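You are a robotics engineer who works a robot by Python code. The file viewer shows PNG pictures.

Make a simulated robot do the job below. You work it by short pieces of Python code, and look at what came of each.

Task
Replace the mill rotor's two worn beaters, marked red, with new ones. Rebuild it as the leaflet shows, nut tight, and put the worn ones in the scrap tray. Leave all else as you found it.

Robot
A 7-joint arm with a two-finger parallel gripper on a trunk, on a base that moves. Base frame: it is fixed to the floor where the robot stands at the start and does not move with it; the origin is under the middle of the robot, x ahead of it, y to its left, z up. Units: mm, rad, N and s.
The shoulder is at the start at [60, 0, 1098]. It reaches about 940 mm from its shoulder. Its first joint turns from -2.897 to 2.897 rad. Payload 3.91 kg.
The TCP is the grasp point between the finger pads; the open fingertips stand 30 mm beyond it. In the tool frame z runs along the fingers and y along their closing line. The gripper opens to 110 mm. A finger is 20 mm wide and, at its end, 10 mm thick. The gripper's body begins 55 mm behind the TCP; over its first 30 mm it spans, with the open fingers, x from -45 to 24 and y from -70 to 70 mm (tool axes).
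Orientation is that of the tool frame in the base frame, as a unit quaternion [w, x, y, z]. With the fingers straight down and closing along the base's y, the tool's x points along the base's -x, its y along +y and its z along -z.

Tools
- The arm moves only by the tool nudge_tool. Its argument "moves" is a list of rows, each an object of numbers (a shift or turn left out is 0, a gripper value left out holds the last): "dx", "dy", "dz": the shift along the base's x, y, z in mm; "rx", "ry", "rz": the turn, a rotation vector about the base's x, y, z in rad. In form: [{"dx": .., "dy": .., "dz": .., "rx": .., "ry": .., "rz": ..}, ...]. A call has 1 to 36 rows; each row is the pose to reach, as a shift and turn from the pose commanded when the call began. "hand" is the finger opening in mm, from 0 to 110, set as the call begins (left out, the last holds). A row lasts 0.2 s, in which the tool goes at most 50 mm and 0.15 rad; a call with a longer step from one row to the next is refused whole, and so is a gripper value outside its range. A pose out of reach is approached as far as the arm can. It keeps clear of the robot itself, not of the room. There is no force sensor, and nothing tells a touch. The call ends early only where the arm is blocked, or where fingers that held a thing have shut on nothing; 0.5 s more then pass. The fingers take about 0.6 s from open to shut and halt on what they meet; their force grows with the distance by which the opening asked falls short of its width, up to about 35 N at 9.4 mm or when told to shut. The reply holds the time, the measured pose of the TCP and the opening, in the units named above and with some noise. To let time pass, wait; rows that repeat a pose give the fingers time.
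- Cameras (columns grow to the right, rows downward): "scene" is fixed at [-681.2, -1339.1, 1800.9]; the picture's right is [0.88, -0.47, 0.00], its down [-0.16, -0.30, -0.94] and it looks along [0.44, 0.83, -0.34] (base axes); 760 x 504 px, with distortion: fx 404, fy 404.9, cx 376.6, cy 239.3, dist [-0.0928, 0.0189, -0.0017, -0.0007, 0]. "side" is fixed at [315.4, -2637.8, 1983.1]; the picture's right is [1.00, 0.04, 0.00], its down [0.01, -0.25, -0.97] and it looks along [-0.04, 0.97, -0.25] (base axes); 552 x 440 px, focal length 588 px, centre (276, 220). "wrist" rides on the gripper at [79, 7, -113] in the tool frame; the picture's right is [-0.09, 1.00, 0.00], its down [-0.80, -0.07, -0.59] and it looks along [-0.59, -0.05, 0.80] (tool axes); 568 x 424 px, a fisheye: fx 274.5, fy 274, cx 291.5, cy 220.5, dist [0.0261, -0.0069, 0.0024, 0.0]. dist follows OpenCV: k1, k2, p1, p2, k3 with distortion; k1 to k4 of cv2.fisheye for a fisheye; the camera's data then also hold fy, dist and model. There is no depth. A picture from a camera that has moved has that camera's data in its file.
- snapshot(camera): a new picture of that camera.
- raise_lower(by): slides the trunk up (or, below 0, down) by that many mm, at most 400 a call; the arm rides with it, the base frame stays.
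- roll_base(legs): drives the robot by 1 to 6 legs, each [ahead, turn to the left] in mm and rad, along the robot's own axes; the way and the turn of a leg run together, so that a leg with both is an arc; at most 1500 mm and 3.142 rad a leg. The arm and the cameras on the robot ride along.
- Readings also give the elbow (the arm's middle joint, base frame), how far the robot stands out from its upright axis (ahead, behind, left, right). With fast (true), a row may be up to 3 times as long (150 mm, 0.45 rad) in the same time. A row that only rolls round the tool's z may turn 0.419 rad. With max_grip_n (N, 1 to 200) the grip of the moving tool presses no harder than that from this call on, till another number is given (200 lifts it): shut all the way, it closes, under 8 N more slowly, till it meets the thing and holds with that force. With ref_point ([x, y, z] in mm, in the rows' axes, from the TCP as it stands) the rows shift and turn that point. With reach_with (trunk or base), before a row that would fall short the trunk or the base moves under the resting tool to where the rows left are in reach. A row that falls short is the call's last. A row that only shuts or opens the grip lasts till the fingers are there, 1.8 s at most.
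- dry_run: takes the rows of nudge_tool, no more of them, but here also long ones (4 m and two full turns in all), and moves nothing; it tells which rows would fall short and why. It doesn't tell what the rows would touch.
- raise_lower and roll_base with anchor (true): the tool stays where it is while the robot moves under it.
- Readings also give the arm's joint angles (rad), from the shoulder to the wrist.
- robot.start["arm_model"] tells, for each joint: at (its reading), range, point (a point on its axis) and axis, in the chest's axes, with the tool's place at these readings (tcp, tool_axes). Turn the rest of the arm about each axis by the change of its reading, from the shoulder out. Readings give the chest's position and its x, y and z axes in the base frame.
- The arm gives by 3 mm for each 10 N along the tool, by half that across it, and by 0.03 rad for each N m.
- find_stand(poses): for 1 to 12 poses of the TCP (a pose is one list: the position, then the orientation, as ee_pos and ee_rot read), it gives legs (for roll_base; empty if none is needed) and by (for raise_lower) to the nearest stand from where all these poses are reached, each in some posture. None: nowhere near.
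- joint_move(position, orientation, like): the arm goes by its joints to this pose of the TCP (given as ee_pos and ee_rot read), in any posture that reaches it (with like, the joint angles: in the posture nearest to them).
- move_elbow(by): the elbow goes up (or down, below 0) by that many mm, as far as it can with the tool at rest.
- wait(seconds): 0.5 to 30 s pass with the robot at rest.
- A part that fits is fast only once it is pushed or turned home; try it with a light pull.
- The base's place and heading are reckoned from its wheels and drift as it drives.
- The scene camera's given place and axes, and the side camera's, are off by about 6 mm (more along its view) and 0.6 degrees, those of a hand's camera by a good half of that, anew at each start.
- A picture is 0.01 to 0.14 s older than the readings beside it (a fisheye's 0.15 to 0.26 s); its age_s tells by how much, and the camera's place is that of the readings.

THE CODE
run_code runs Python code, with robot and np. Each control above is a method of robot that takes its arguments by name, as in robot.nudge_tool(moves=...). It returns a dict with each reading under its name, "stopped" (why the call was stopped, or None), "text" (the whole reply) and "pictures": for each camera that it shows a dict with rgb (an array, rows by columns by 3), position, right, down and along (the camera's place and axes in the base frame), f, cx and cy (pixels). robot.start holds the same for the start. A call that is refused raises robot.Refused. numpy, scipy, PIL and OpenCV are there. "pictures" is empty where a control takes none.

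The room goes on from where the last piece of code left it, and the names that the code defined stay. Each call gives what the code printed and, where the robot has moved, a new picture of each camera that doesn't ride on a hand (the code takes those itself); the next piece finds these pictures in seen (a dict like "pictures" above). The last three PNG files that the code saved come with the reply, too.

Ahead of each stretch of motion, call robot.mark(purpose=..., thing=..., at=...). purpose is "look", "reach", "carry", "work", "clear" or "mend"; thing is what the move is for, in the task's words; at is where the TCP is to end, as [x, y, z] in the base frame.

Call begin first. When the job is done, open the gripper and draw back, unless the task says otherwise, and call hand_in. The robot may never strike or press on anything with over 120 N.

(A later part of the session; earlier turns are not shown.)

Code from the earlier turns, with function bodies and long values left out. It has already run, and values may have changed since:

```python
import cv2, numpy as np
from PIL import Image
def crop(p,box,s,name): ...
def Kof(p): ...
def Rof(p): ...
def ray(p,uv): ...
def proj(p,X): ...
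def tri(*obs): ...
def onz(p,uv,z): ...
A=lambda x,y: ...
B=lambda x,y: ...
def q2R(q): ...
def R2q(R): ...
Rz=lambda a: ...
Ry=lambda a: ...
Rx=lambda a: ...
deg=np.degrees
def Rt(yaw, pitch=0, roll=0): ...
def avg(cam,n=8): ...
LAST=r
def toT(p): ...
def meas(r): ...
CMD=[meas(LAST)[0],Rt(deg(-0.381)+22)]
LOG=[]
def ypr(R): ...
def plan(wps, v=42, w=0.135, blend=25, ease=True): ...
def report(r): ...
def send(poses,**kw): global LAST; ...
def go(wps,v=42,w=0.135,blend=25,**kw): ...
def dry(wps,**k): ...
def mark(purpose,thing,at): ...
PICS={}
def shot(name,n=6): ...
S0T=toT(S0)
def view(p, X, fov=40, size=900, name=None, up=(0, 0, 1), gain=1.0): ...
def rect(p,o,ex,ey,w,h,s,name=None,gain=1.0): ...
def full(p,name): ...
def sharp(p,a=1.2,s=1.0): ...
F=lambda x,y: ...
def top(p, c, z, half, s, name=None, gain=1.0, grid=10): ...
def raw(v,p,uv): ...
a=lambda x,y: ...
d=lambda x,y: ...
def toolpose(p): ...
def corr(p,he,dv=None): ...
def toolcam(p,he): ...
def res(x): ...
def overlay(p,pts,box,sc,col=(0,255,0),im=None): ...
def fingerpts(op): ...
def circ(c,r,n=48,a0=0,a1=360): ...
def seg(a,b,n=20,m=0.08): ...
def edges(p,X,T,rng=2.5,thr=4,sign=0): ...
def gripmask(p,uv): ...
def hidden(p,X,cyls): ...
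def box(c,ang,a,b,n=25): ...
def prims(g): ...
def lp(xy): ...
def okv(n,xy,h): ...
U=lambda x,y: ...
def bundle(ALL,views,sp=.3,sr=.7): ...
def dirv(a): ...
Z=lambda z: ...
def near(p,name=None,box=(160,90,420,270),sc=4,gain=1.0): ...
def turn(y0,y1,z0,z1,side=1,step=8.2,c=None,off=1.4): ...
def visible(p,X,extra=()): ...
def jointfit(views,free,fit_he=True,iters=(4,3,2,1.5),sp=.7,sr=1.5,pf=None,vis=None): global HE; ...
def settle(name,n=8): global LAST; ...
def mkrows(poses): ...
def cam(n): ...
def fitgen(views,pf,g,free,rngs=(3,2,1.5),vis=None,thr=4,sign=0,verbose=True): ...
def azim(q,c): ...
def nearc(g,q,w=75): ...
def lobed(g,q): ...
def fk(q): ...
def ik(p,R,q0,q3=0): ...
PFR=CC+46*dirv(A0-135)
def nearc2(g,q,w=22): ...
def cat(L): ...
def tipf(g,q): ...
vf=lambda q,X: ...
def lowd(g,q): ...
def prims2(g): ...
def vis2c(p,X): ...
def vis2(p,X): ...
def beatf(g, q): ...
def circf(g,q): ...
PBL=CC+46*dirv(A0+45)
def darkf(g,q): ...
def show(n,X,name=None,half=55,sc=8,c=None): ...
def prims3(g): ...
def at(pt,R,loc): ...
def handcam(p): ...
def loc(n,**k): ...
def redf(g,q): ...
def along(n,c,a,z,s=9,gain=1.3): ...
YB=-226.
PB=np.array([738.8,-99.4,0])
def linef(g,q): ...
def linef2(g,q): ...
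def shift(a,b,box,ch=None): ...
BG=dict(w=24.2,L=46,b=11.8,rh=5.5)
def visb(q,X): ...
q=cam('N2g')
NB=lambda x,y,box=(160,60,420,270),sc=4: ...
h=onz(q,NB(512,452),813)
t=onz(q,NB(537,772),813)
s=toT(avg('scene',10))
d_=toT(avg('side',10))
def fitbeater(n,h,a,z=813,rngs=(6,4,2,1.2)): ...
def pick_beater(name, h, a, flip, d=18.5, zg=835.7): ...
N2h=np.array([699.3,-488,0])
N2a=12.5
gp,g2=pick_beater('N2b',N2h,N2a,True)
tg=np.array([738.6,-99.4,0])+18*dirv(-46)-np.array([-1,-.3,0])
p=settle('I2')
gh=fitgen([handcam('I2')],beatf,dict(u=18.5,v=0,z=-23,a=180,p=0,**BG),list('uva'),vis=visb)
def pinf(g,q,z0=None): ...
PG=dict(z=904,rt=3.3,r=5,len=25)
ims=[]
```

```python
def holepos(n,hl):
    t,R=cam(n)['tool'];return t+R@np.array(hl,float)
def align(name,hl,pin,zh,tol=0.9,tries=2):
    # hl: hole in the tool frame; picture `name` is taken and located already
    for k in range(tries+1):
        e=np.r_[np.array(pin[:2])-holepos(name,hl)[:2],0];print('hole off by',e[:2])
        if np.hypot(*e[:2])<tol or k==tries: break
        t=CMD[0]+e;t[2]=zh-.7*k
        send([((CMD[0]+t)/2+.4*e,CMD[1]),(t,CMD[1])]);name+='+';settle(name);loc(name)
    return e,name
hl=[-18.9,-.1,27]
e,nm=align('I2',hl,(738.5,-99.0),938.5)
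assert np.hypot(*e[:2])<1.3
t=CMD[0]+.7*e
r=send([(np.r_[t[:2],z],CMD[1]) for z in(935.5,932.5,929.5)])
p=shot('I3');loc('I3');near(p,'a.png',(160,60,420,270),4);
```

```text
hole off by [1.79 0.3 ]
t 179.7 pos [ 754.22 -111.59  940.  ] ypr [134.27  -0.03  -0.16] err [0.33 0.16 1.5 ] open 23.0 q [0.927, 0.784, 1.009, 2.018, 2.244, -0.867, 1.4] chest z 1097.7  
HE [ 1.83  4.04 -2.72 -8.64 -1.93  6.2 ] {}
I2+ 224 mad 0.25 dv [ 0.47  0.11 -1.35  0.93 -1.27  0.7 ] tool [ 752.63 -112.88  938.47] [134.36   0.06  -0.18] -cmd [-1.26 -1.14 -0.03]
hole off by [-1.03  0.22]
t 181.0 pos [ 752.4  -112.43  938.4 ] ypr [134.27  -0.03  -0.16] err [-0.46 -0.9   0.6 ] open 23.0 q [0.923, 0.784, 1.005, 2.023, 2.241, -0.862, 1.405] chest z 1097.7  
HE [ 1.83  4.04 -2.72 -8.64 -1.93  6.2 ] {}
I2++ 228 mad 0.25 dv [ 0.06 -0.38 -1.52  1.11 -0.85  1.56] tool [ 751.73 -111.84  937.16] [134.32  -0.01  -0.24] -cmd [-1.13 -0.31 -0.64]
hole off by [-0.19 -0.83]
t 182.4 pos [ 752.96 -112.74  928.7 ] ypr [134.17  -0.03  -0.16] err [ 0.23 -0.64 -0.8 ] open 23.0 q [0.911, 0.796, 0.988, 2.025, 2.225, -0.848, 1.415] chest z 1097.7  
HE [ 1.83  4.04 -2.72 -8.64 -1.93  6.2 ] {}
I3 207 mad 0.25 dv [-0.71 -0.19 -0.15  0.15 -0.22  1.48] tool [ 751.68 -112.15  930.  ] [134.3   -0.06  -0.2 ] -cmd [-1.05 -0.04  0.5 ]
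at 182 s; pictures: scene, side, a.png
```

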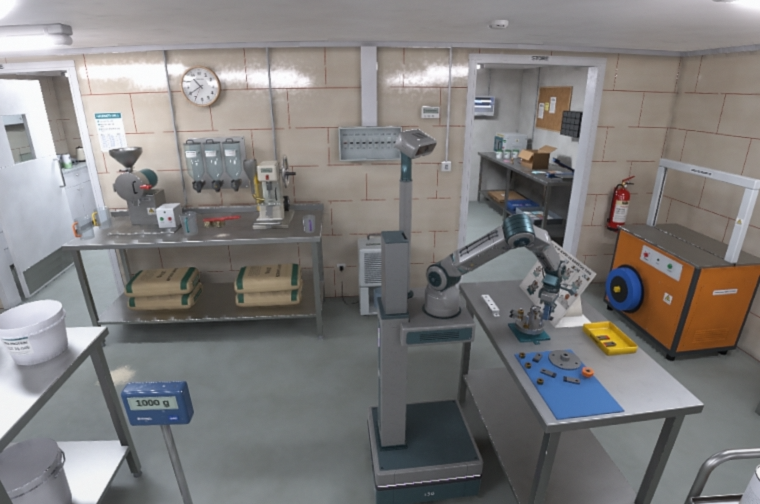

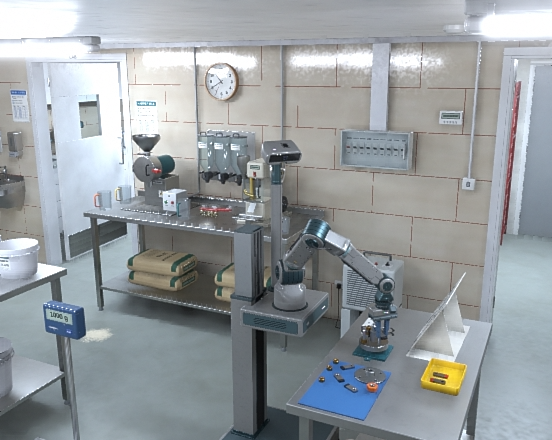

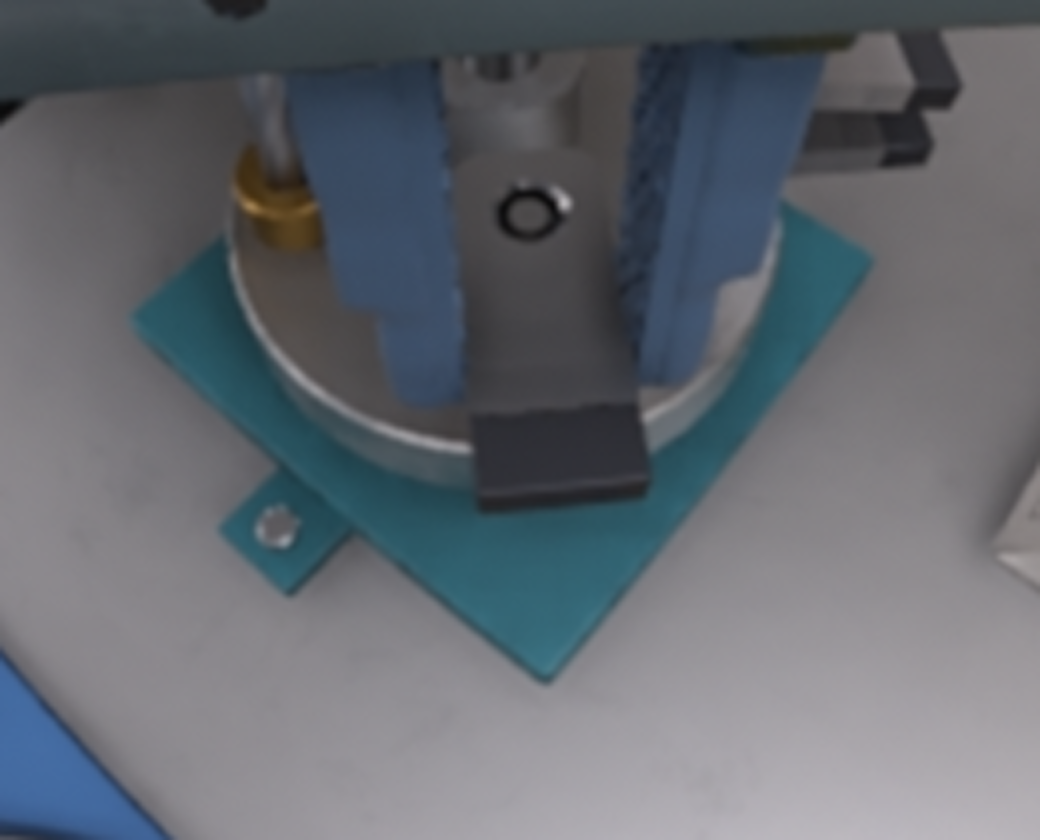

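```python
t=CMD[0]+[0,-.4,0]
r=go([(np.r_[t[:2],892],CMD[1],11),(np.r_[t[:2],882.3],CMD[1],6)])
p=shot('I4');loc('I4')
assert meas(r)[0][2]<887
mark('clear','new beater',np.r_[t[:2],950])
send([(CMD[0],CMD[1])],hand=40)
p=shot('I5');near(p,'b.png',(160,60,420,270),3.5)
N1h=np.array([733,-414.7,0]);N1a=152.5;gp=N1h+18*dirv(N1a)
mark('reach','second new beater',gp+Z(836))
go([(np.r_[t[:2],950],Rt(YB),24),(t*[1,1,0]+[-4,-60,955],Rt(YB)),(gp+[0,20,905],Rt(N1a-360)),(gp+Z(880),Rt(N1a-360),25)],blend=18)
gp,g2=pick_beater('N1',N1h,N1a,False,d=18)
```

```text
t 183.9 pos [ 751.77 -111.39  881.6 ] ypr [134.27   0.06  -0.1 ] err [-0.96  1.12 -0.7 ] open 23.0 q [0.846, 0.867, 0.883, 2.03, 2.129, -0.766, 1.482] chest z 1097.8  
HE [ 1.83  4.04 -2.72 -8.64 -1.93  6.2 ] {}
I4 179 mad 0.28 dv [-0.32 -0.22 -0.32  1.55 -0.64  2.46] tool [ 751.34 -112.84  882.59] [134.37   0.18  -0.14] -cmd [-1.39 -0.33  0.29]
t 184.5 pos [ 751.92 -111.76  881.6 ] ypr [134.17  -0.     0.  ] err [-0.81  0.74 -0.7 ] open 40.2 q [0.846, 0.867, 0.883, 2.028, 2.129, -0.766, 1.482] chest z 1097.7  
t 187.4 pos [ 716.86 -405.92  880.  ] ypr [152.56   0.3   -0.11] err [-0.18  0.47  0.  ] open 40.3 q [1.342, 1.066, 0.944, 1.662, 2.124, -0.986, 0.463] chest z 1097.3  
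HE [ 1.83  4.04 -2.72 -8.64 -1.93  6.2 ] {}
N1 228 mad 0.31 dv [-0.5  -0.48 -0.52  1.37  0.68  1.8 ] tool [ 716.49 -406.67  878.23] [152.57   0.31  -0.21] -cmd [-0.54 -0.28 -1.77]
{'u': 732.99, 'v': -414.73, 'a': 151.57} n [101] mad 0.16
t 189.0 pos [ 718.34 -405.86  836.9 ] ypr [151.69   0.3   -0.11] err [ 0.53 -0.11  0.6 ] open 40.3 q [1.316, 1.138, 0.899, 1.648, 2.059, -0.935, 0.51] chest z 1096.9  
HE [ 1.83  4.04 -2.72 -8.64 -1.93  6.2 ] {}
N1d 214 mad 0.37 dv [-1.41  1.64  0.82  3.34  1.09  0.07] tool [ 717.55 -405.92  837.58] [151.65   0.32  -0.24] -cmd [-0.26 -0.17  1.28]
{'u': 733.68, 'v': -414.26, 'a': 151.31} n [103] mad 0.21
t 189.6 pos [ 718.21 -405.8   837.  ] ypr [151.69   0.3   -0.11] err [ 0.4  -0.05  0.7 ] open 23.3 q [1.316, 1.138, 0.899, 1.648, 2.059, -0.935, 0.51] chest z 1096.9
at 190 s; pictures: scene, side, b.png, a.png
```

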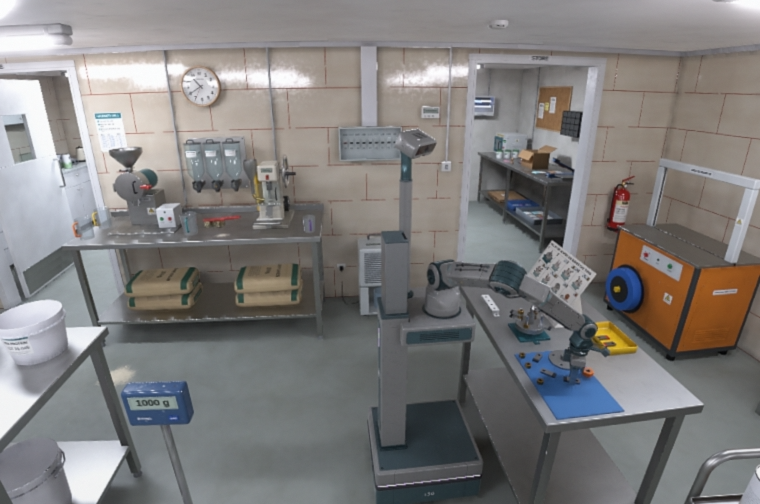

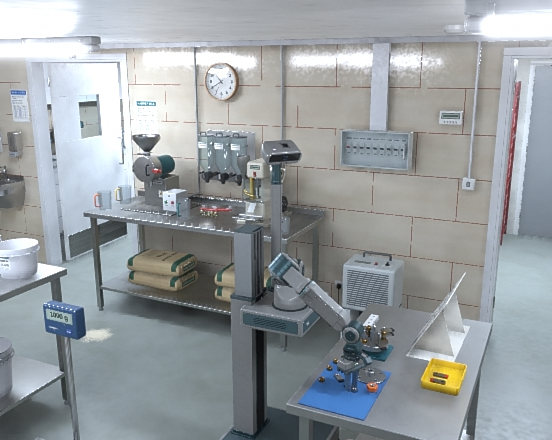

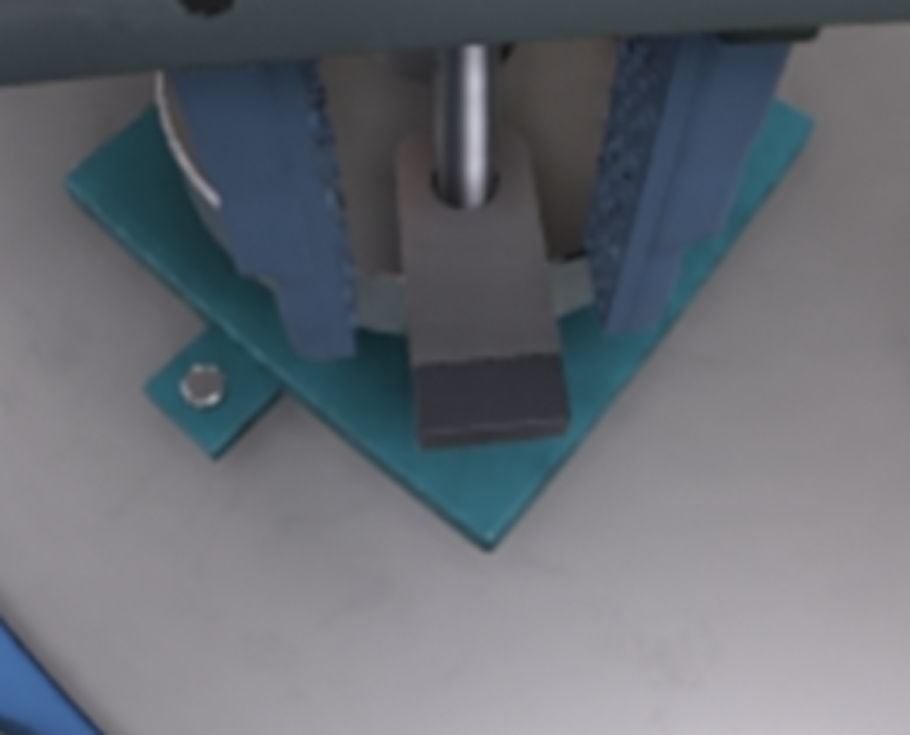

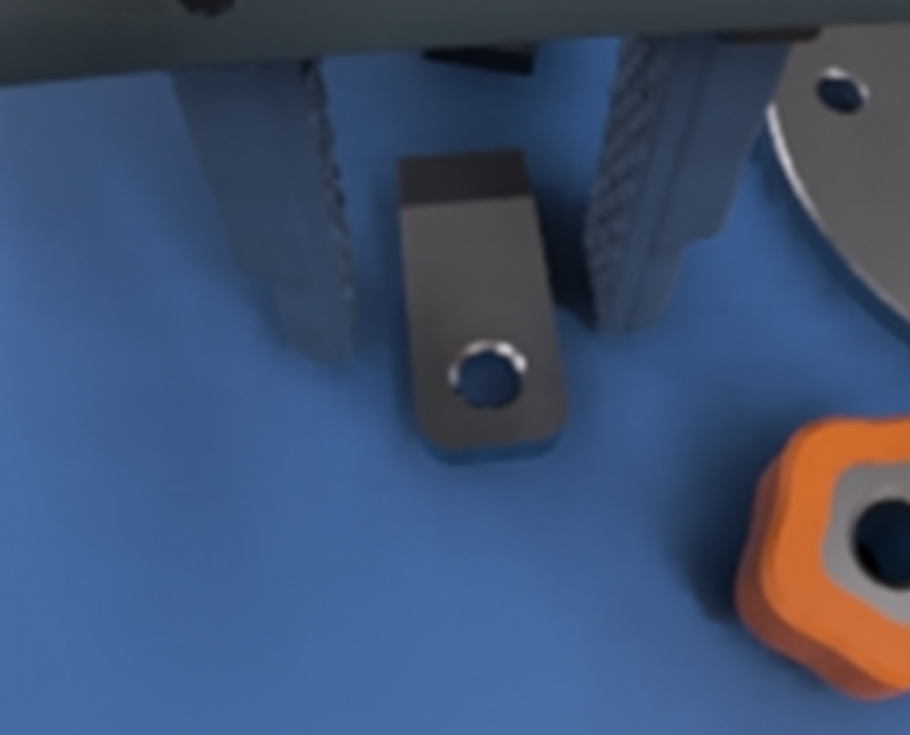

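```python
PF=np.array([673.3,-98.4,0]);YF=-136.
mark('carry','second new beater',PF+18*dirv(YF)+Z(897))
tg=PF+18*dirv(YF)-np.array([-.3,-.5,0])
go([(gp+Z(875),CMD[1],22),(gp+[-25,100,955],Rt(-172)),(tg+[0,-25,957],Rt(YF)),(tg+Z(953),Rt(YF),20),(tg+Z(942),Rt(YF),8)],blend=30)
assert LAST['opening']>20
p=settle('J1');loc('J1');near(p,'b.png',(160,40,420,270),4)
for n in('Z6','J1'): gh=fitgen([handcam(n)],beatf,dict(u=-17.5,v=0,z=-23.3,a=0,p=0,**BG),list('uva'),vis=visb)
show(handcam('J1'),beatf(gh,None)[0],'c.png',sc=6)
def pinpts(c,q):
    g=dict(u=c[0],v=c[1],bu=c[0],bv=c[1],**PG)
    return np.vstack([pinf(g,q)[0][9:],circ((c[0],c[1],904.3),3.3,16)[0],circ((c[0],c[1],901.3),5,20)[0]])
Image.fromarray(np.hstack([show(n,pinpts(PF,cam(n)),half=22,sc=9) for n in('B3','B9','I2','Z4')])).save('a.png')
hl=[-gh['u'],gh['v'],27];print(holepos('J1',hl))
```

```text
t 193.1 pos [ 660.04 -111.25  941.5 ] ypr [-135.99   -0.02   -0.11] err [-0.62 -0.84 -0.5 ] open 23.3 q [1.232, 0.866, 1.312, 2.316, 2.012, -0.948, 0.079] chest z 1097.6  
HE [ 1.83  4.04 -2.72 -8.64 -1.93  6.2 ] {}
J1 375 mad 0.24 dv [-1.11 -0.6   0.64  1.07  2.41 -0.84] tool [ 660.59 -110.91  941.32] [-136.08    0.03   -0.36] -cmd [-0.06 -0.51 -0.68]
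{'u': -19.15, 'v': 0.09, 'a': 0.67} n [57] mad 0.29
{'u': -16.71, 'v': -0.24, 'a': 0.6} n [56] mad 0.13
[672.33 -99.04 914.31]
at 194 s; pictures: scene, side, b.png, c.png, a.png
```

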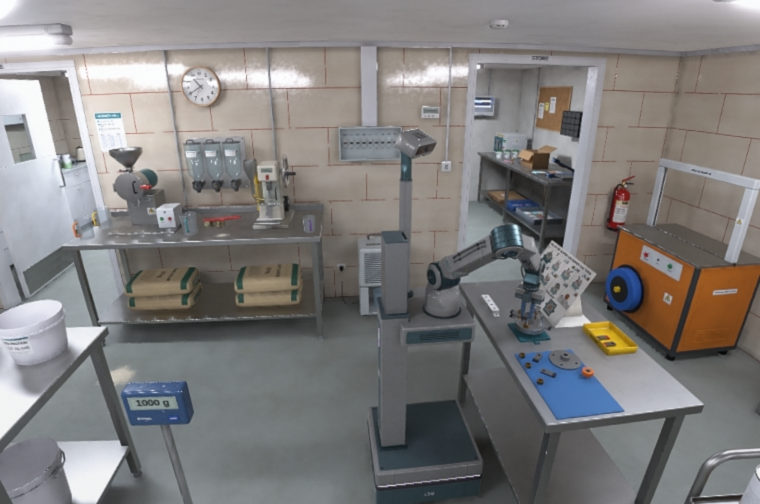

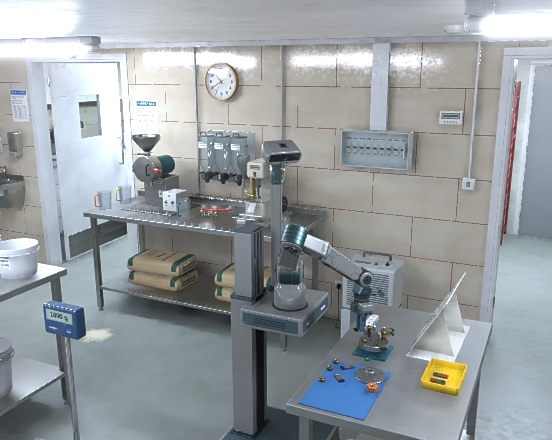

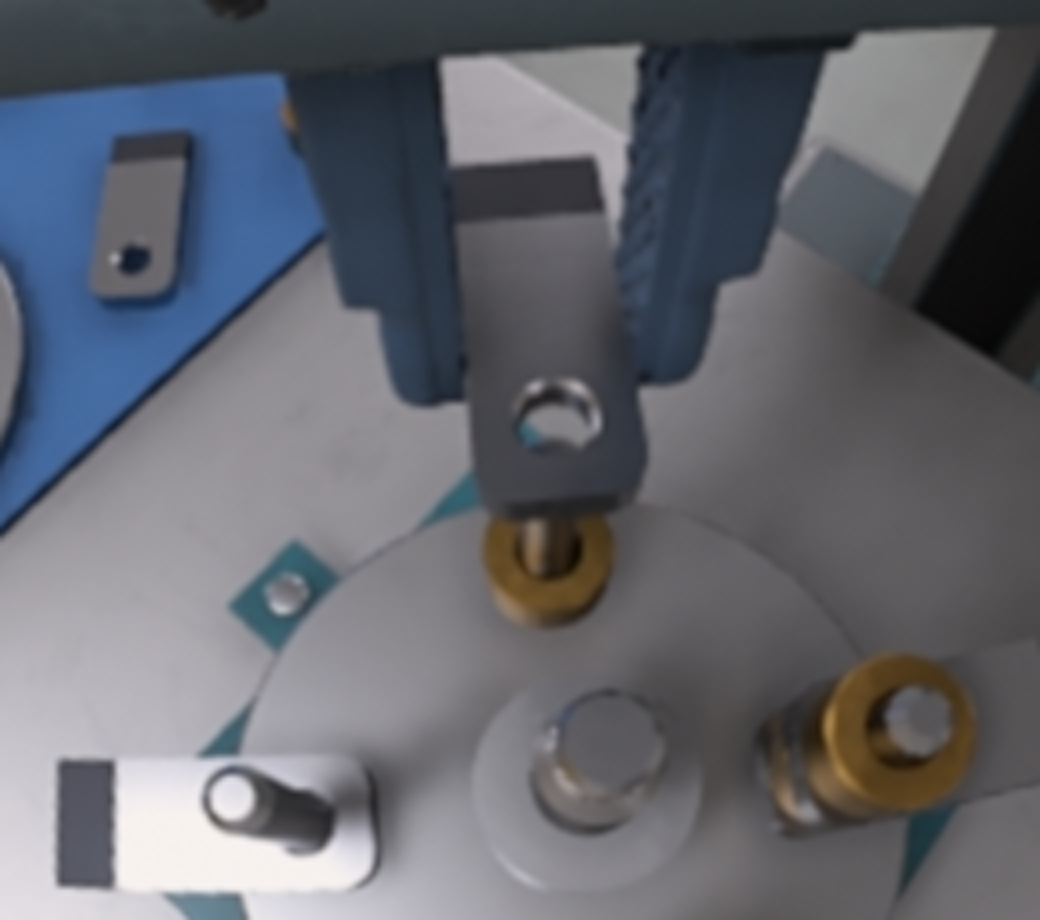

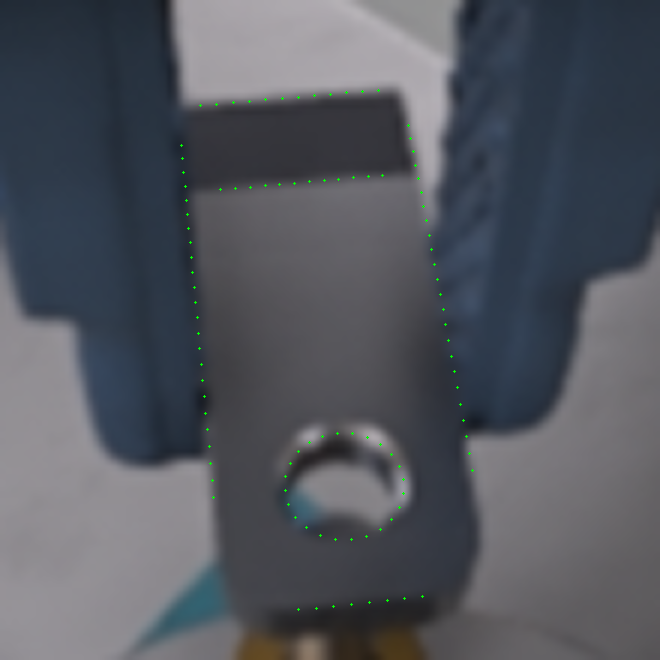

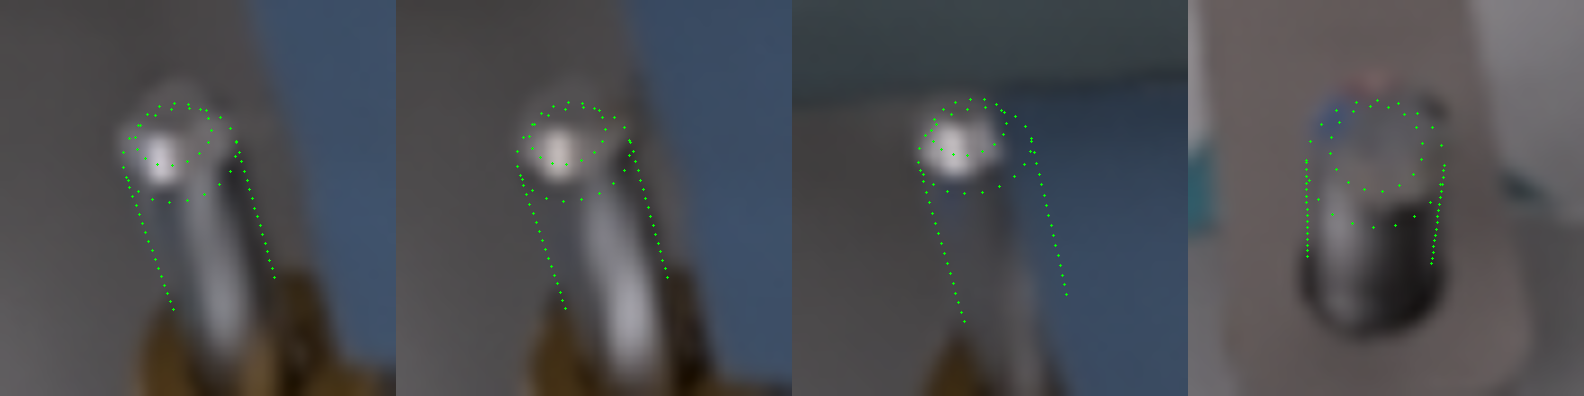

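```python
PG['z']=907
def pinpts(c,q):
    g=dict(u=c[0],v=c[1],bu=c[0],bv=c[1],**PG)
    return np.vstack([pinf(g,q)[0][9:],circ((c[0],c[1],907),3.2,16)[0],circ((c[0],c[1],904),5,20)[0]])
def insert(name,e,zin,zend):
    t=CMD[0]+np.r_[e[:2],0];z0=CMD[0][2]
    zs=[z0-1]+list(np.linspace(z0-1,zin,4)[1:])
    r=send([(np.r_[t[:2],z],CMD[1]) for z in zs])
    p=shot(name);q=loc(name);near(p,'a.png',(160,60,420,270),3.5)
    assert (meas(r)[0][2]+q['tool'][0][2])/2<zin+2.0,'not entering'
    w=[(np.r_[t[:2],zend+9],CMD[1],11)] if zin>zend+15 else []
    r=go(w+[(np.r_[t[:2],zend],CMD[1],6)])
    p=shot(name+'e');q=loc(name+'e');near(p,'b.png',(160,60,420,270),3.5)
    assert meas(r)[0][2]<zend+4.5,'not seated'
insert('J2',np.array([1.0,.6]),932.5,897)
```

```text
t 194.8 pos [ 661.74 -110.13  931.5 ] ypr [-135.99   -0.07   -0.34] err [ 0.09 -0.32 -1.  ] open 23.3 q [1.213, 0.878, 1.283, 2.316, 1.988, -0.934, 0.094] chest z 1097.6  
HE [ 1.83  4.04 -2.72 -8.64 -1.93  6.2 ] {}
J2 372 mad 0.25 dv [-0.52  0.44  1.26 -0.82  1.98 -1.13] tool [ 661.32 -110.28  932.94] [-136.12   -0.     -0.37] -cmd [-0.33 -0.47  0.44]
t 196.2 pos [ 661.74 -110.67  895.4 ] ypr [-135.99   -0.07   -0.34] err [ 0.09 -0.86 -1.6 ] open 23.3 q [1.155, 0.937, 1.185, 2.321, 1.873, -0.894, 0.166] chest z 1097.1  
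HE [ 1.83  4.04 -2.72 -8.64 -1.93  6.2 ] {}
J2e 335 mad 0.25 dv [-0.23 -0.8  -0.75  2.61  1.2  -0.39] tool [ 661.89 -111.09  896.13] [-136.09   -0.02   -0.47] -cmd [ 0.24 -1.29 -0.87]
at 196 s; pictures: scene, side, a.png, b.png
```

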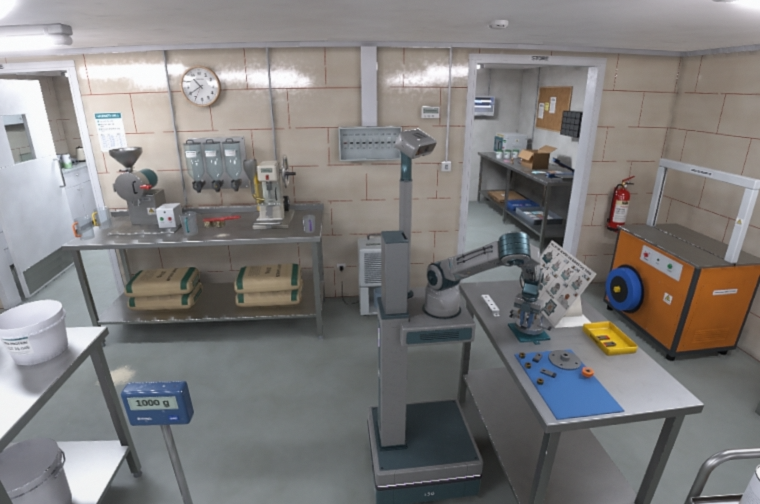

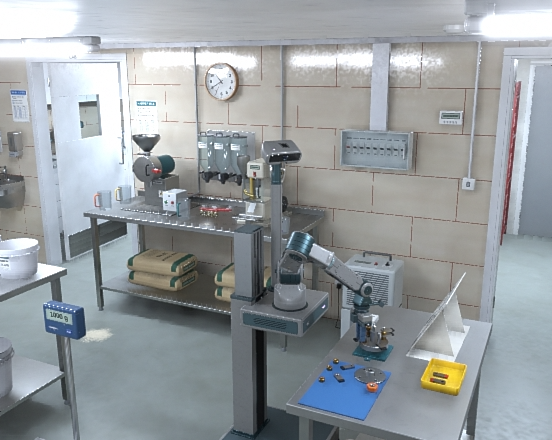

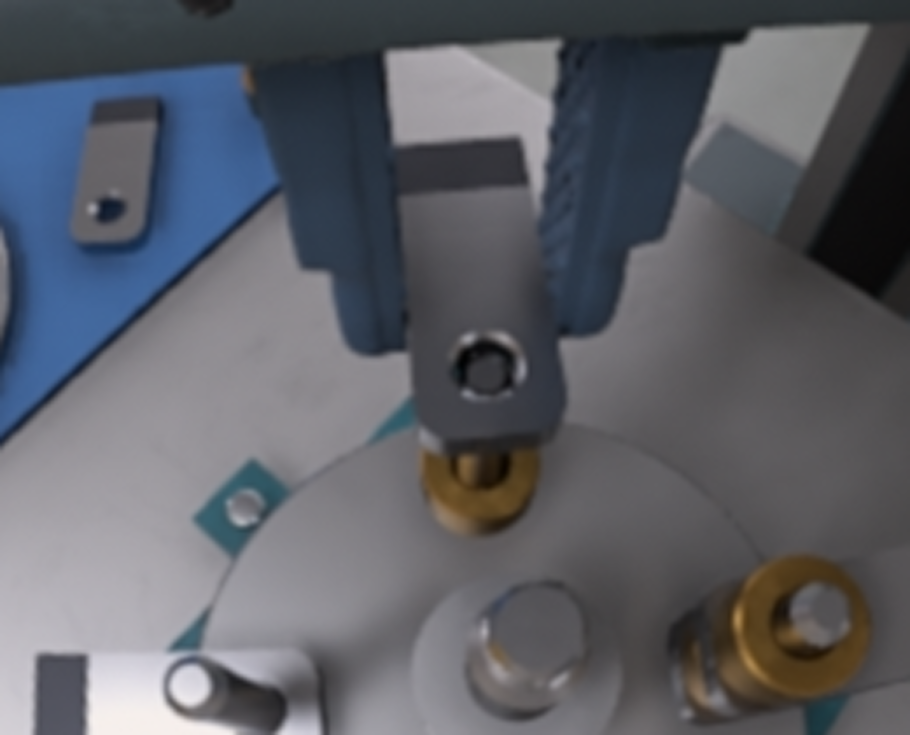

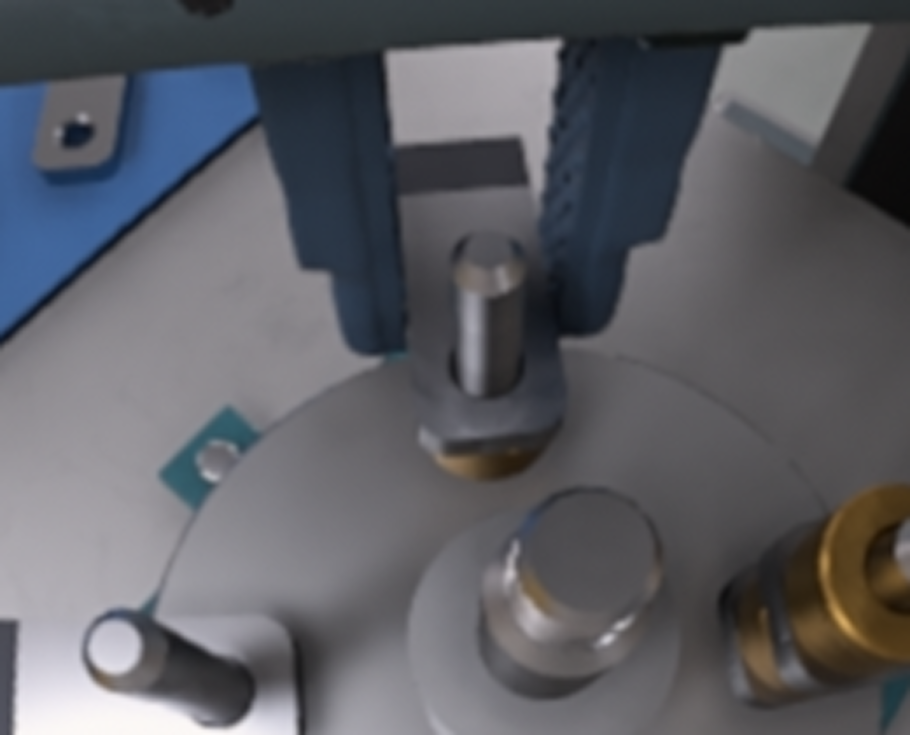

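```python
def pintop(vs,c,show_=None):
    g=fitgen(vs,circf,dict(u=c[0],v=c[1],z=907,r=3.1),list('uvr'),rngs=(2.5,1.5,1))
    return np.array([g['u'],g['v'],0])
print('BR pin',pintop(['J1'],PB),pintop(['J2e'],PB))
def fitbush(n,c,z=818.8,rngs=(5,3,2,1.2)):
    g=fitgen([n],bushf,dict(u=c[0],v=c[1],z=z),list('uv'),rngs=rngs)
    q=cam(n);X,T=bushf(g,q);g['n']=int(edges(q,X,T,1.2)[2].sum());return g
def bushf(g,q):
    c=np.array([g['u'],g['v'],g['z']]);a=azim(q,c)
    return cat([circ(c-Z(.8),12,30,a+80,a+280),circ(c-Z(13.2),12,14,a-55,a+55)])
def pick_bush(name,c,yaw,zg=837):
    p=settle(name);q=loc(name);g=fitbush(name,c)
    show(name,bushf(g,q)[0],'a.png',sc=6)
    assert g['n']>28 and np.hypot(g['u']-c[0],g['v']-c[1])<5,'not where expected'
    b=.5*(q['tool'][0]-CMD[0])+.5*np.array([-.6,-.5,-.6]);b[2]=-.3
    gp=np.array([g['u'],g['v'],0]);R=Rt(yaw)
    r=go([(gp+Z(852)-b,R,20),(gp+Z(zg)-b,R,9)])
    p=shot(name+'d');q=loc(name+'d');g2=fitbush(name+'d',gp,rngs=(4,2,1.2))
    near(p,'a.png',(160,60,420,270),3.5)
    assert meas(r)[0][2]<zg+3.2 and g2['n']>28 and np.hypot(g['u']-g2['u'],g['v']-g2['v'])<2.8,'check failed'
    r=send([(CMD[0],CMD[1])],hand=0)
    assert 20<r['opening']<26,'no grip'
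    return gp,g2
def release(thing,nxt,name,yaw2,ztop=950):
    t=CMD[0]*[1,1,0];R=CMD[1]
    mark('clear',thing,t+Z(ztop))
    send([(CMD[0],CMD[1])],hand=40)
    mark('reach',name,nxt+Z(837))
    go([(t+Z(ztop),R,24),(t+[-6,-55,ztop+4],R),(nxt+[2,16,905],Rt(yaw2)),(nxt+Z(880),Rt(yaw2),25)],blend=18)
S3=np.array([596.7,-396,0])
release('second new beater',S3,'lower bush of the back right pin',YB)
gp,g2=pick_bush('K1',S3,YB)
mark('carry','lower bush of the back right pin',PB+Z(892))
def hover(gp,tg,yaw,zh=943):
    y0=ypr(CMD[1])[0];y0=y0-360 if y0>0 else y0
    mid=gp+.3*(tg-gp)
    go([(gp+Z(880),CMD[1],22),(mid+Z(957),Rt((y0+yaw)/2)),(tg-25*(tg-gp)/np.linalg.norm(tg-gp)+Z(958),Rt(yaw)),(tg+Z(954),Rt(yaw),20),(tg+Z(zh),Rt(yaw),8)],blend=30)
    assert LAST['opening']>20
hover(gp,PB-[-1.2,-.5,0],YB)
p=settle('K2');loc('K2');near(p,'b.png',(160,40,420,270),4)
allv=lambda q,X:abs(X[:,1])<10.5
for n in('Z3','B3','B9','K2'): gh=fitgen([handcam(n)],bushf,dict(u=0,v=0,z=-18.3),list('uv'),vis=allv)
hl=[-gh['u'],gh['v'],30];print(holepos('K2',hl))
Image.fromarray(np.hstack([show(handcam('K2'),bushf(gh,handcam('K2'))[0],half=40,sc=8),show('K2',pinpts(PB,cam('K2')),half=40,sc=8)])).save('c.png')
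```

```text
{'u': 740.11, 'v': -100.4, 'r': 3.09} n [40] mad 0.12
{'u': 740.1, 'v': -100.63, 'r': 3.1} n [40] mad 0.06
BR pin [ 740.11 -100.4     0.  ] [ 740.1  -100.63    0.  ]
t 196.8 pos [ 661.83 -110.63  895.2 ] ypr [-135.99   -0.07   -0.34] err [ 0.18 -0.82 -1.8 ] open 39.9 q [1.154, 0.937, 1.185, 2.321, 1.871, -0.892, 0.166] chest z 1097.1  
t 200.7 pos [ 597.14 -396.04  879.2 ] ypr [134.02  -0.06   0.1 ] err [ 0.44 -0.04 -0.8 ] open 39.9 q [1.578, 0.897, 0.901, 2.005, 2.101, -0.792, 0.768] chest z 1097.0  
HE [ 1.83  4.04 -2.72 -8.64 -1.93  6.2 ] {}
K1 308 mad 0.38 dv [-0.31 -0.94 -0.92  1.07  1.19 -0.12] tool [ 596.16 -397.31  878.91] [134.15   0.05   0.13] -cmd [-0.54 -1.31 -1.09]
{'u': 595.25, 'v': -397.91} n [44] mad 0.20
t 202.4 pos [ 596.27 -396.83  836.9 ] ypr [134.02  -0.06   0.1 ] err [ 0.45  0.17 -0.4 ] open 39.9 q [1.525, 0.963, 0.813, 1.997, 2.018, -0.724, 0.824] chest z 1097.0  
HE [ 1.83  4.04 -2.72 -8.64 -1.93  6.2 ] {}
K1d 237 mad 0.35 dv [ 0.11 -0.19  0.16  1.81  0.47 -0.83] tool [ 594.68 -397.93  837.49] [134.1    0.05   0.02] -cmd [-1.14 -0.93  0.19]
{'u': 595.43, 'v': -397.59} n [44] mad 0.12
t 203.4 pos [ 596.31 -396.92  836.6 ] ypr [134.02  -0.06   0.1 ] err [ 0.49  0.08 -0.7 ] open 22.4 q [1.524, 0.963, 0.812, 1.995, 2.016, -0.724, 0.824] chest z 1097.0  
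t 206.5 pos [740.56 -97.8  943.5 ] ypr [134.02  -0.06   0.1 ] err [0.56 1.1  0.5 ] open 22.4 q [0.916, 0.747, 1.012, 2.065, 2.258, -0.845, 1.435] chest z 1097.1  
HE [ 1.83  4.04 -2.72 -8.64 -1.93  6.2 ] {}
K2 223 mad 0.24 dv [ 0.03 -0.89 -0.24  0.31 -0.92  0.31] tool [740.26 -99.04 942.6 ] [134.19   0.01   0.04] -cmd [ 0.26 -0.14 -0.4 ]
{'u': -0.33, 'v': -0.01} n [30] mad 0.12
{'u': -0.93, 'v': 0.3} n [26] mad 0.27
{'u': -1.19, 'v': 0.34} n [31] mad 0.22
{'u': 0.48, 'v': -0.13} n [30] mad 0.14
[740.   -98.61 912.6 ]
at 207 s; pictures: scene, side, a.png, b.png, c.png
```

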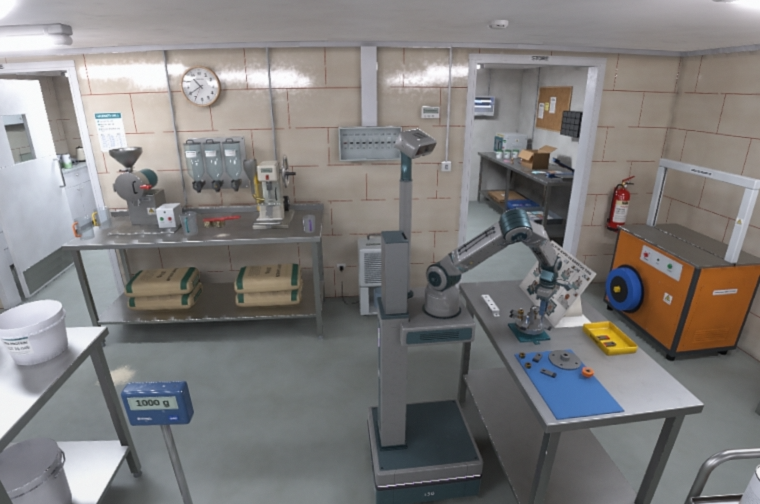

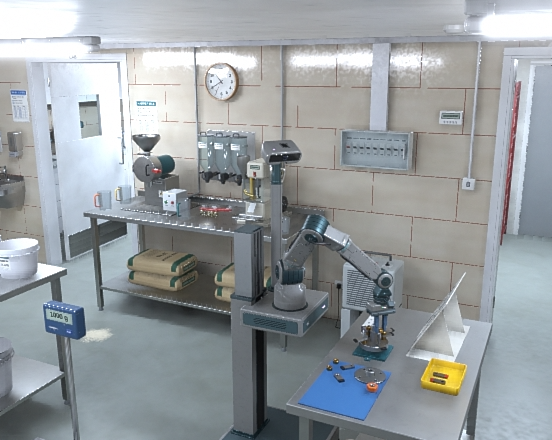

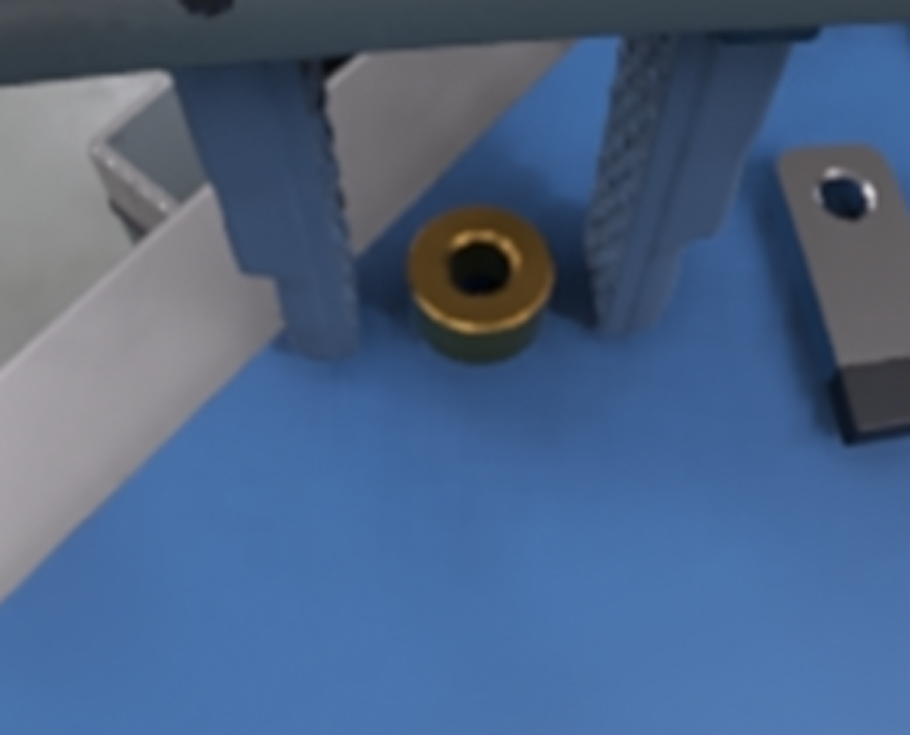

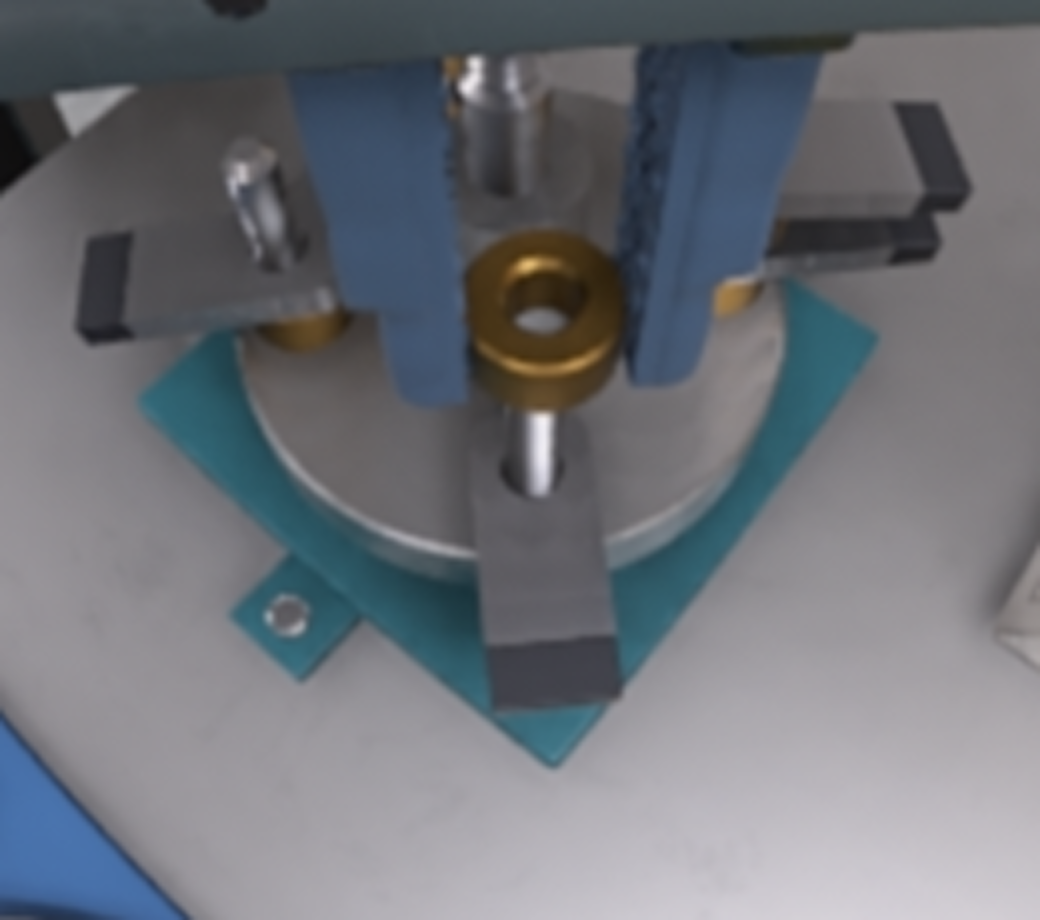

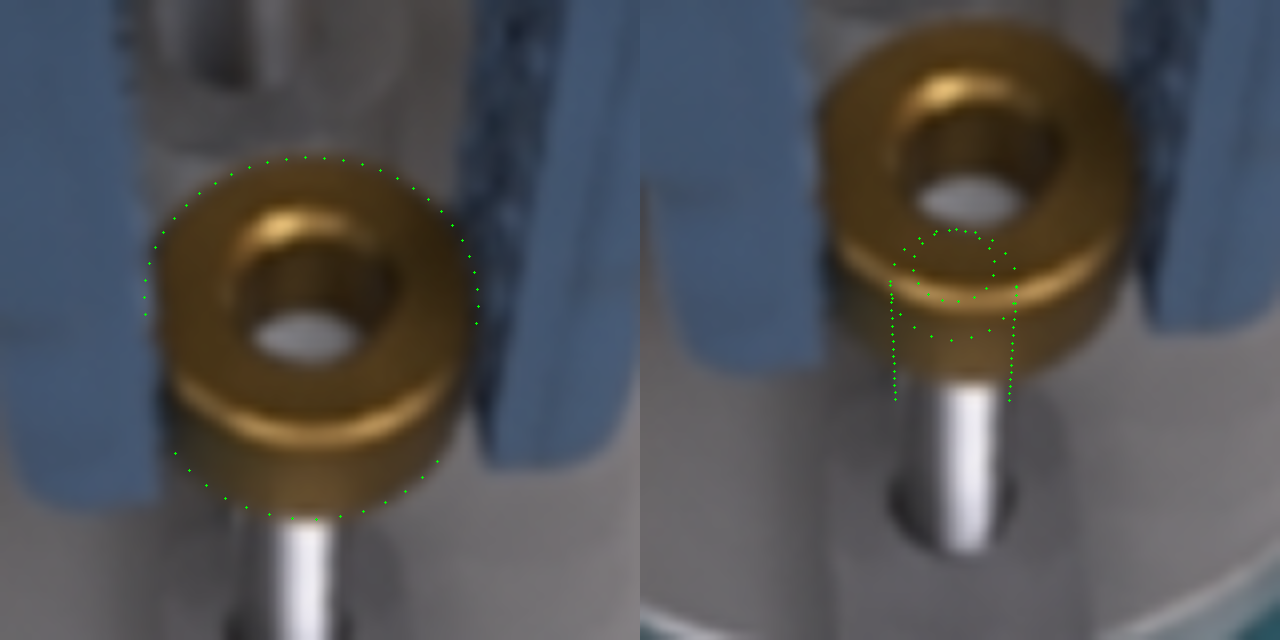

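```python
def insert(name,hl,ptop,pnom,zin,zend):
    h=holepos(name,hl);e=(.7*np.array(ptop[:2])+.3*pnom[:2])-h[:2];print('correction',e)
    assert np.hypot(*e)<3.2,'far off'
    t=CMD[0]+np.r_[e,0];z0=CMD[0][2];name+='i'
    zs=[z0-.5,z0-1.5]+list(np.linspace(z0-1.5,zin,4)[1:])
    r=send([(np.r_[t[:2],z],CMD[1]) for z in zs])
    p=shot(name);q=loc(name);near(p,'a.png',(160,60,420,270),3.5)
    assert (meas(r)[0][2]+q['tool'][0][2])/2<zin+2.0,'not entering'
    t[:2]+=np.clip(.6*(pnom[:2]-holepos(name,hl)[:2]),-1,1)
    w=[(np.r_[t[:2],zend+9],CMD[1],11)] if zin>zend+15 else []
    r=go(w+[(np.r_[t[:2],zend],CMD[1],6)])
    p=shot(name+'e');q=loc(name+'e');near(p,'b.png',(160,60,420,270),3.5)
    assert meas(r)[0][2]<zend+3.5,'not seated'
insert('K2',hl,(740.1,-100.5),PB,932.5,892.3)
S1=np.array([592,-302,0])
release('lower bush of the back right pin',S1,'bush of the front right pin',YF)
gp,g2=pick_bush('L1',S1,YF)
mark('carry','bush of the front right pin',PF+Z(906))
hover(gp,PF+[-.5,-.5,0]-[-.3,-.5,0],YF)
p=settle('L2');loc('L2')
gh=fitgen([handcam('L2')],bushf,dict(u=0,v=0,z=-18.3),list('uv'),vis=allv)
hl=[-gh['u'],gh['v'],30];print(holepos('L2',hl))
pt=pintop(['K2'],PF+[-1,-1,0])
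near(p,'a.png',(160,40,420,270),4)
Image.fromarray(np.hstack([show('K2',pinpts(PF+[-1.2,-1.2,0],cam('K2')),half=25,sc=12),show('L2',pinpts(PF+[-1.2,-1.2,0],cam('L2')),half=25,sc=12)])).save('c.png')
```

```text
correction [-0.29 -1.56]
t 208.3 pos [ 740.24 -100.2   931.4 ] ypr [134.27  -0.03   0.25] err [ 0.52  0.26 -1.1 ] open 22.4 q [0.901, 0.763, 0.986, 2.07, 2.234, -0.826, 1.449] chest z 1097.1  
HE [ 1.83  4.04 -2.72 -8.64 -1.93  6.2 ] {}
K2i 220 mad 0.15 dv [-1.14 -0.55  1.67 -0.61  0.17  0.12] tool [ 739.33 -100.55  932.88] [134.18  -0.     0.1 ] -cmd [-0.39 -0.09  0.38]
t 209.9 pos [ 738.66 -100.3   892.8 ] ypr [134.27  -0.06   0.1 ] err [-0.91 -0.29  0.5 ] open 22.4 q [0.84, 0.82, 0.894, 2.08, 2.147, -0.75, 1.513] chest z 1097.1  
HE [ 1.83  4.04 -2.72 -8.64 -1.93  6.2 ] {}
K2ie 203 mad 0.26 dv [ 0.47 -0.82 -0.48  0.76 -0.35  0.25] tool [738.71 -99.73 891.3 ] [134.15   0.08  -0.04] -cmd [-0.86  0.28 -1.  ]
t 210.7 pos [ 738.72 -100.71  892.7 ] ypr [134.17   0.1    0.06] err [-0.85 -0.7   0.4 ] open 40.5 q [0.841, 0.822, 0.895, 2.08, 2.147, -0.75, 1.511] chest z 1097.1  
t 214.7 pos [ 591.25 -301.9   879.3 ] ypr [-136.1    -0.22    0.04] err [-0.75  0.1  -0.7 ] open 40.5 q [1.662, 1.0, 1.145, 2.25, 1.829, -0.911, -0.389] chest z 1099.1  
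HE [ 1.83  4.04 -2.72 -8.64 -1.93  6.2 ] {}
L1 111 mad 0.14 dv [-1.4  -0.51 -0.07  1.05  0.34 -1.45] tool [ 590.19 -302.28  879.19] [-136.18   -0.27   -0.01] -cmd [-1.81 -0.28 -0.81]
{'u': 592.31, 'v': -301.54} n [40] mad 0.21
t 216.3 pos [ 593.27 -301.3   837.4 ] ypr [-136.1    -0.25   -0.07] err [-0.25 -0.15  0.1 ] open 40.5 q [1.592, 1.068, 1.033, 2.232, 1.709, -0.859, -0.314] chest z 1099.1  
HE [ 1.83  4.04 -2.72 -8.64 -1.93  6.2 ] {}
L1d 95 mad 0.26 dv [-2.09  1.13 -0.32  0.64 -0.39 -1.62] tool [ 591.19 -301.81  836.53] [-136.19   -0.22    0.13] -cmd [-2.33 -0.66 -0.77]
{'u': 592.27, 'v': -301.48} n [42] mad 0.17
t 216.9 pos [ 592.99 -300.87  836.7 ] ypr [-136.1    -0.34    0.07] err [-0.53  0.28 -0.6 ] open 22.1 q [1.593, 1.066, 1.031, 2.236, 1.709, -0.857, -0.314] chest z 1099.1  
t 219.5 pos [673.34 -96.92 940.1 ] ypr [-136.21   -0.36   -0.05] err [ 0.24  1.48 -2.9 ] open 22.1 q [1.168, 0.848, 1.281, 2.288, 2.032, -0.929, 0.094] chest z 1098.6  
HE [ 1.83  4.04 -2.72 -8.64 -1.93  6.2 ] {}
L2 407 mad 0.24 dv [ 0.75 -1.11 -1.49  0.06 -0.24  0.19] tool [673.08 -98.41 941.41] [-136.21   -0.17   -0.13] -cmd [-0.02 -0.01 -1.59]
{'u': 1.1, 'v': -0.19} n [30] mad 0.25
[672.17 -98.92 911.4 ]
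Traceback (most recent call last):
  File "code65", line 24, in <module>
    pt=pintop(['K2'],PF+[-1,-1,0])
  File "code64", line 3, in pintop
    g=fitgen(vs,circf,dict(u=c[0],v=c[1],z=907,r=3.1),list('uvr'),rngs=(2.5,1.5,1))
  File "code26", line 14, in fitgen
    s=least_squares(res,[g[k] for k in free],loss='cauchy',f_scale=.3);g.update(zip(free,s.x))
  File "code26", line 13, in res
    return np.concatenate([((proj(q,pf(h,q)[0][ok])-e)*nn).sum(1) for q,(e,nn,ok) in zip(cs,E) if ok.any()])
           ~~~~~~~~~~~~~~^^^^^^^^^^^^^^^^^^^^^^^^^^^^^^^^^^^^^^^^^^^^^^^^^^^^^^^^^^^^^^^^^^^^^^^^^^^^^^^^^^^
ValueError: need at least one array to concatenate
at 220 s; pictures: scene, side, b.png, a.png
```

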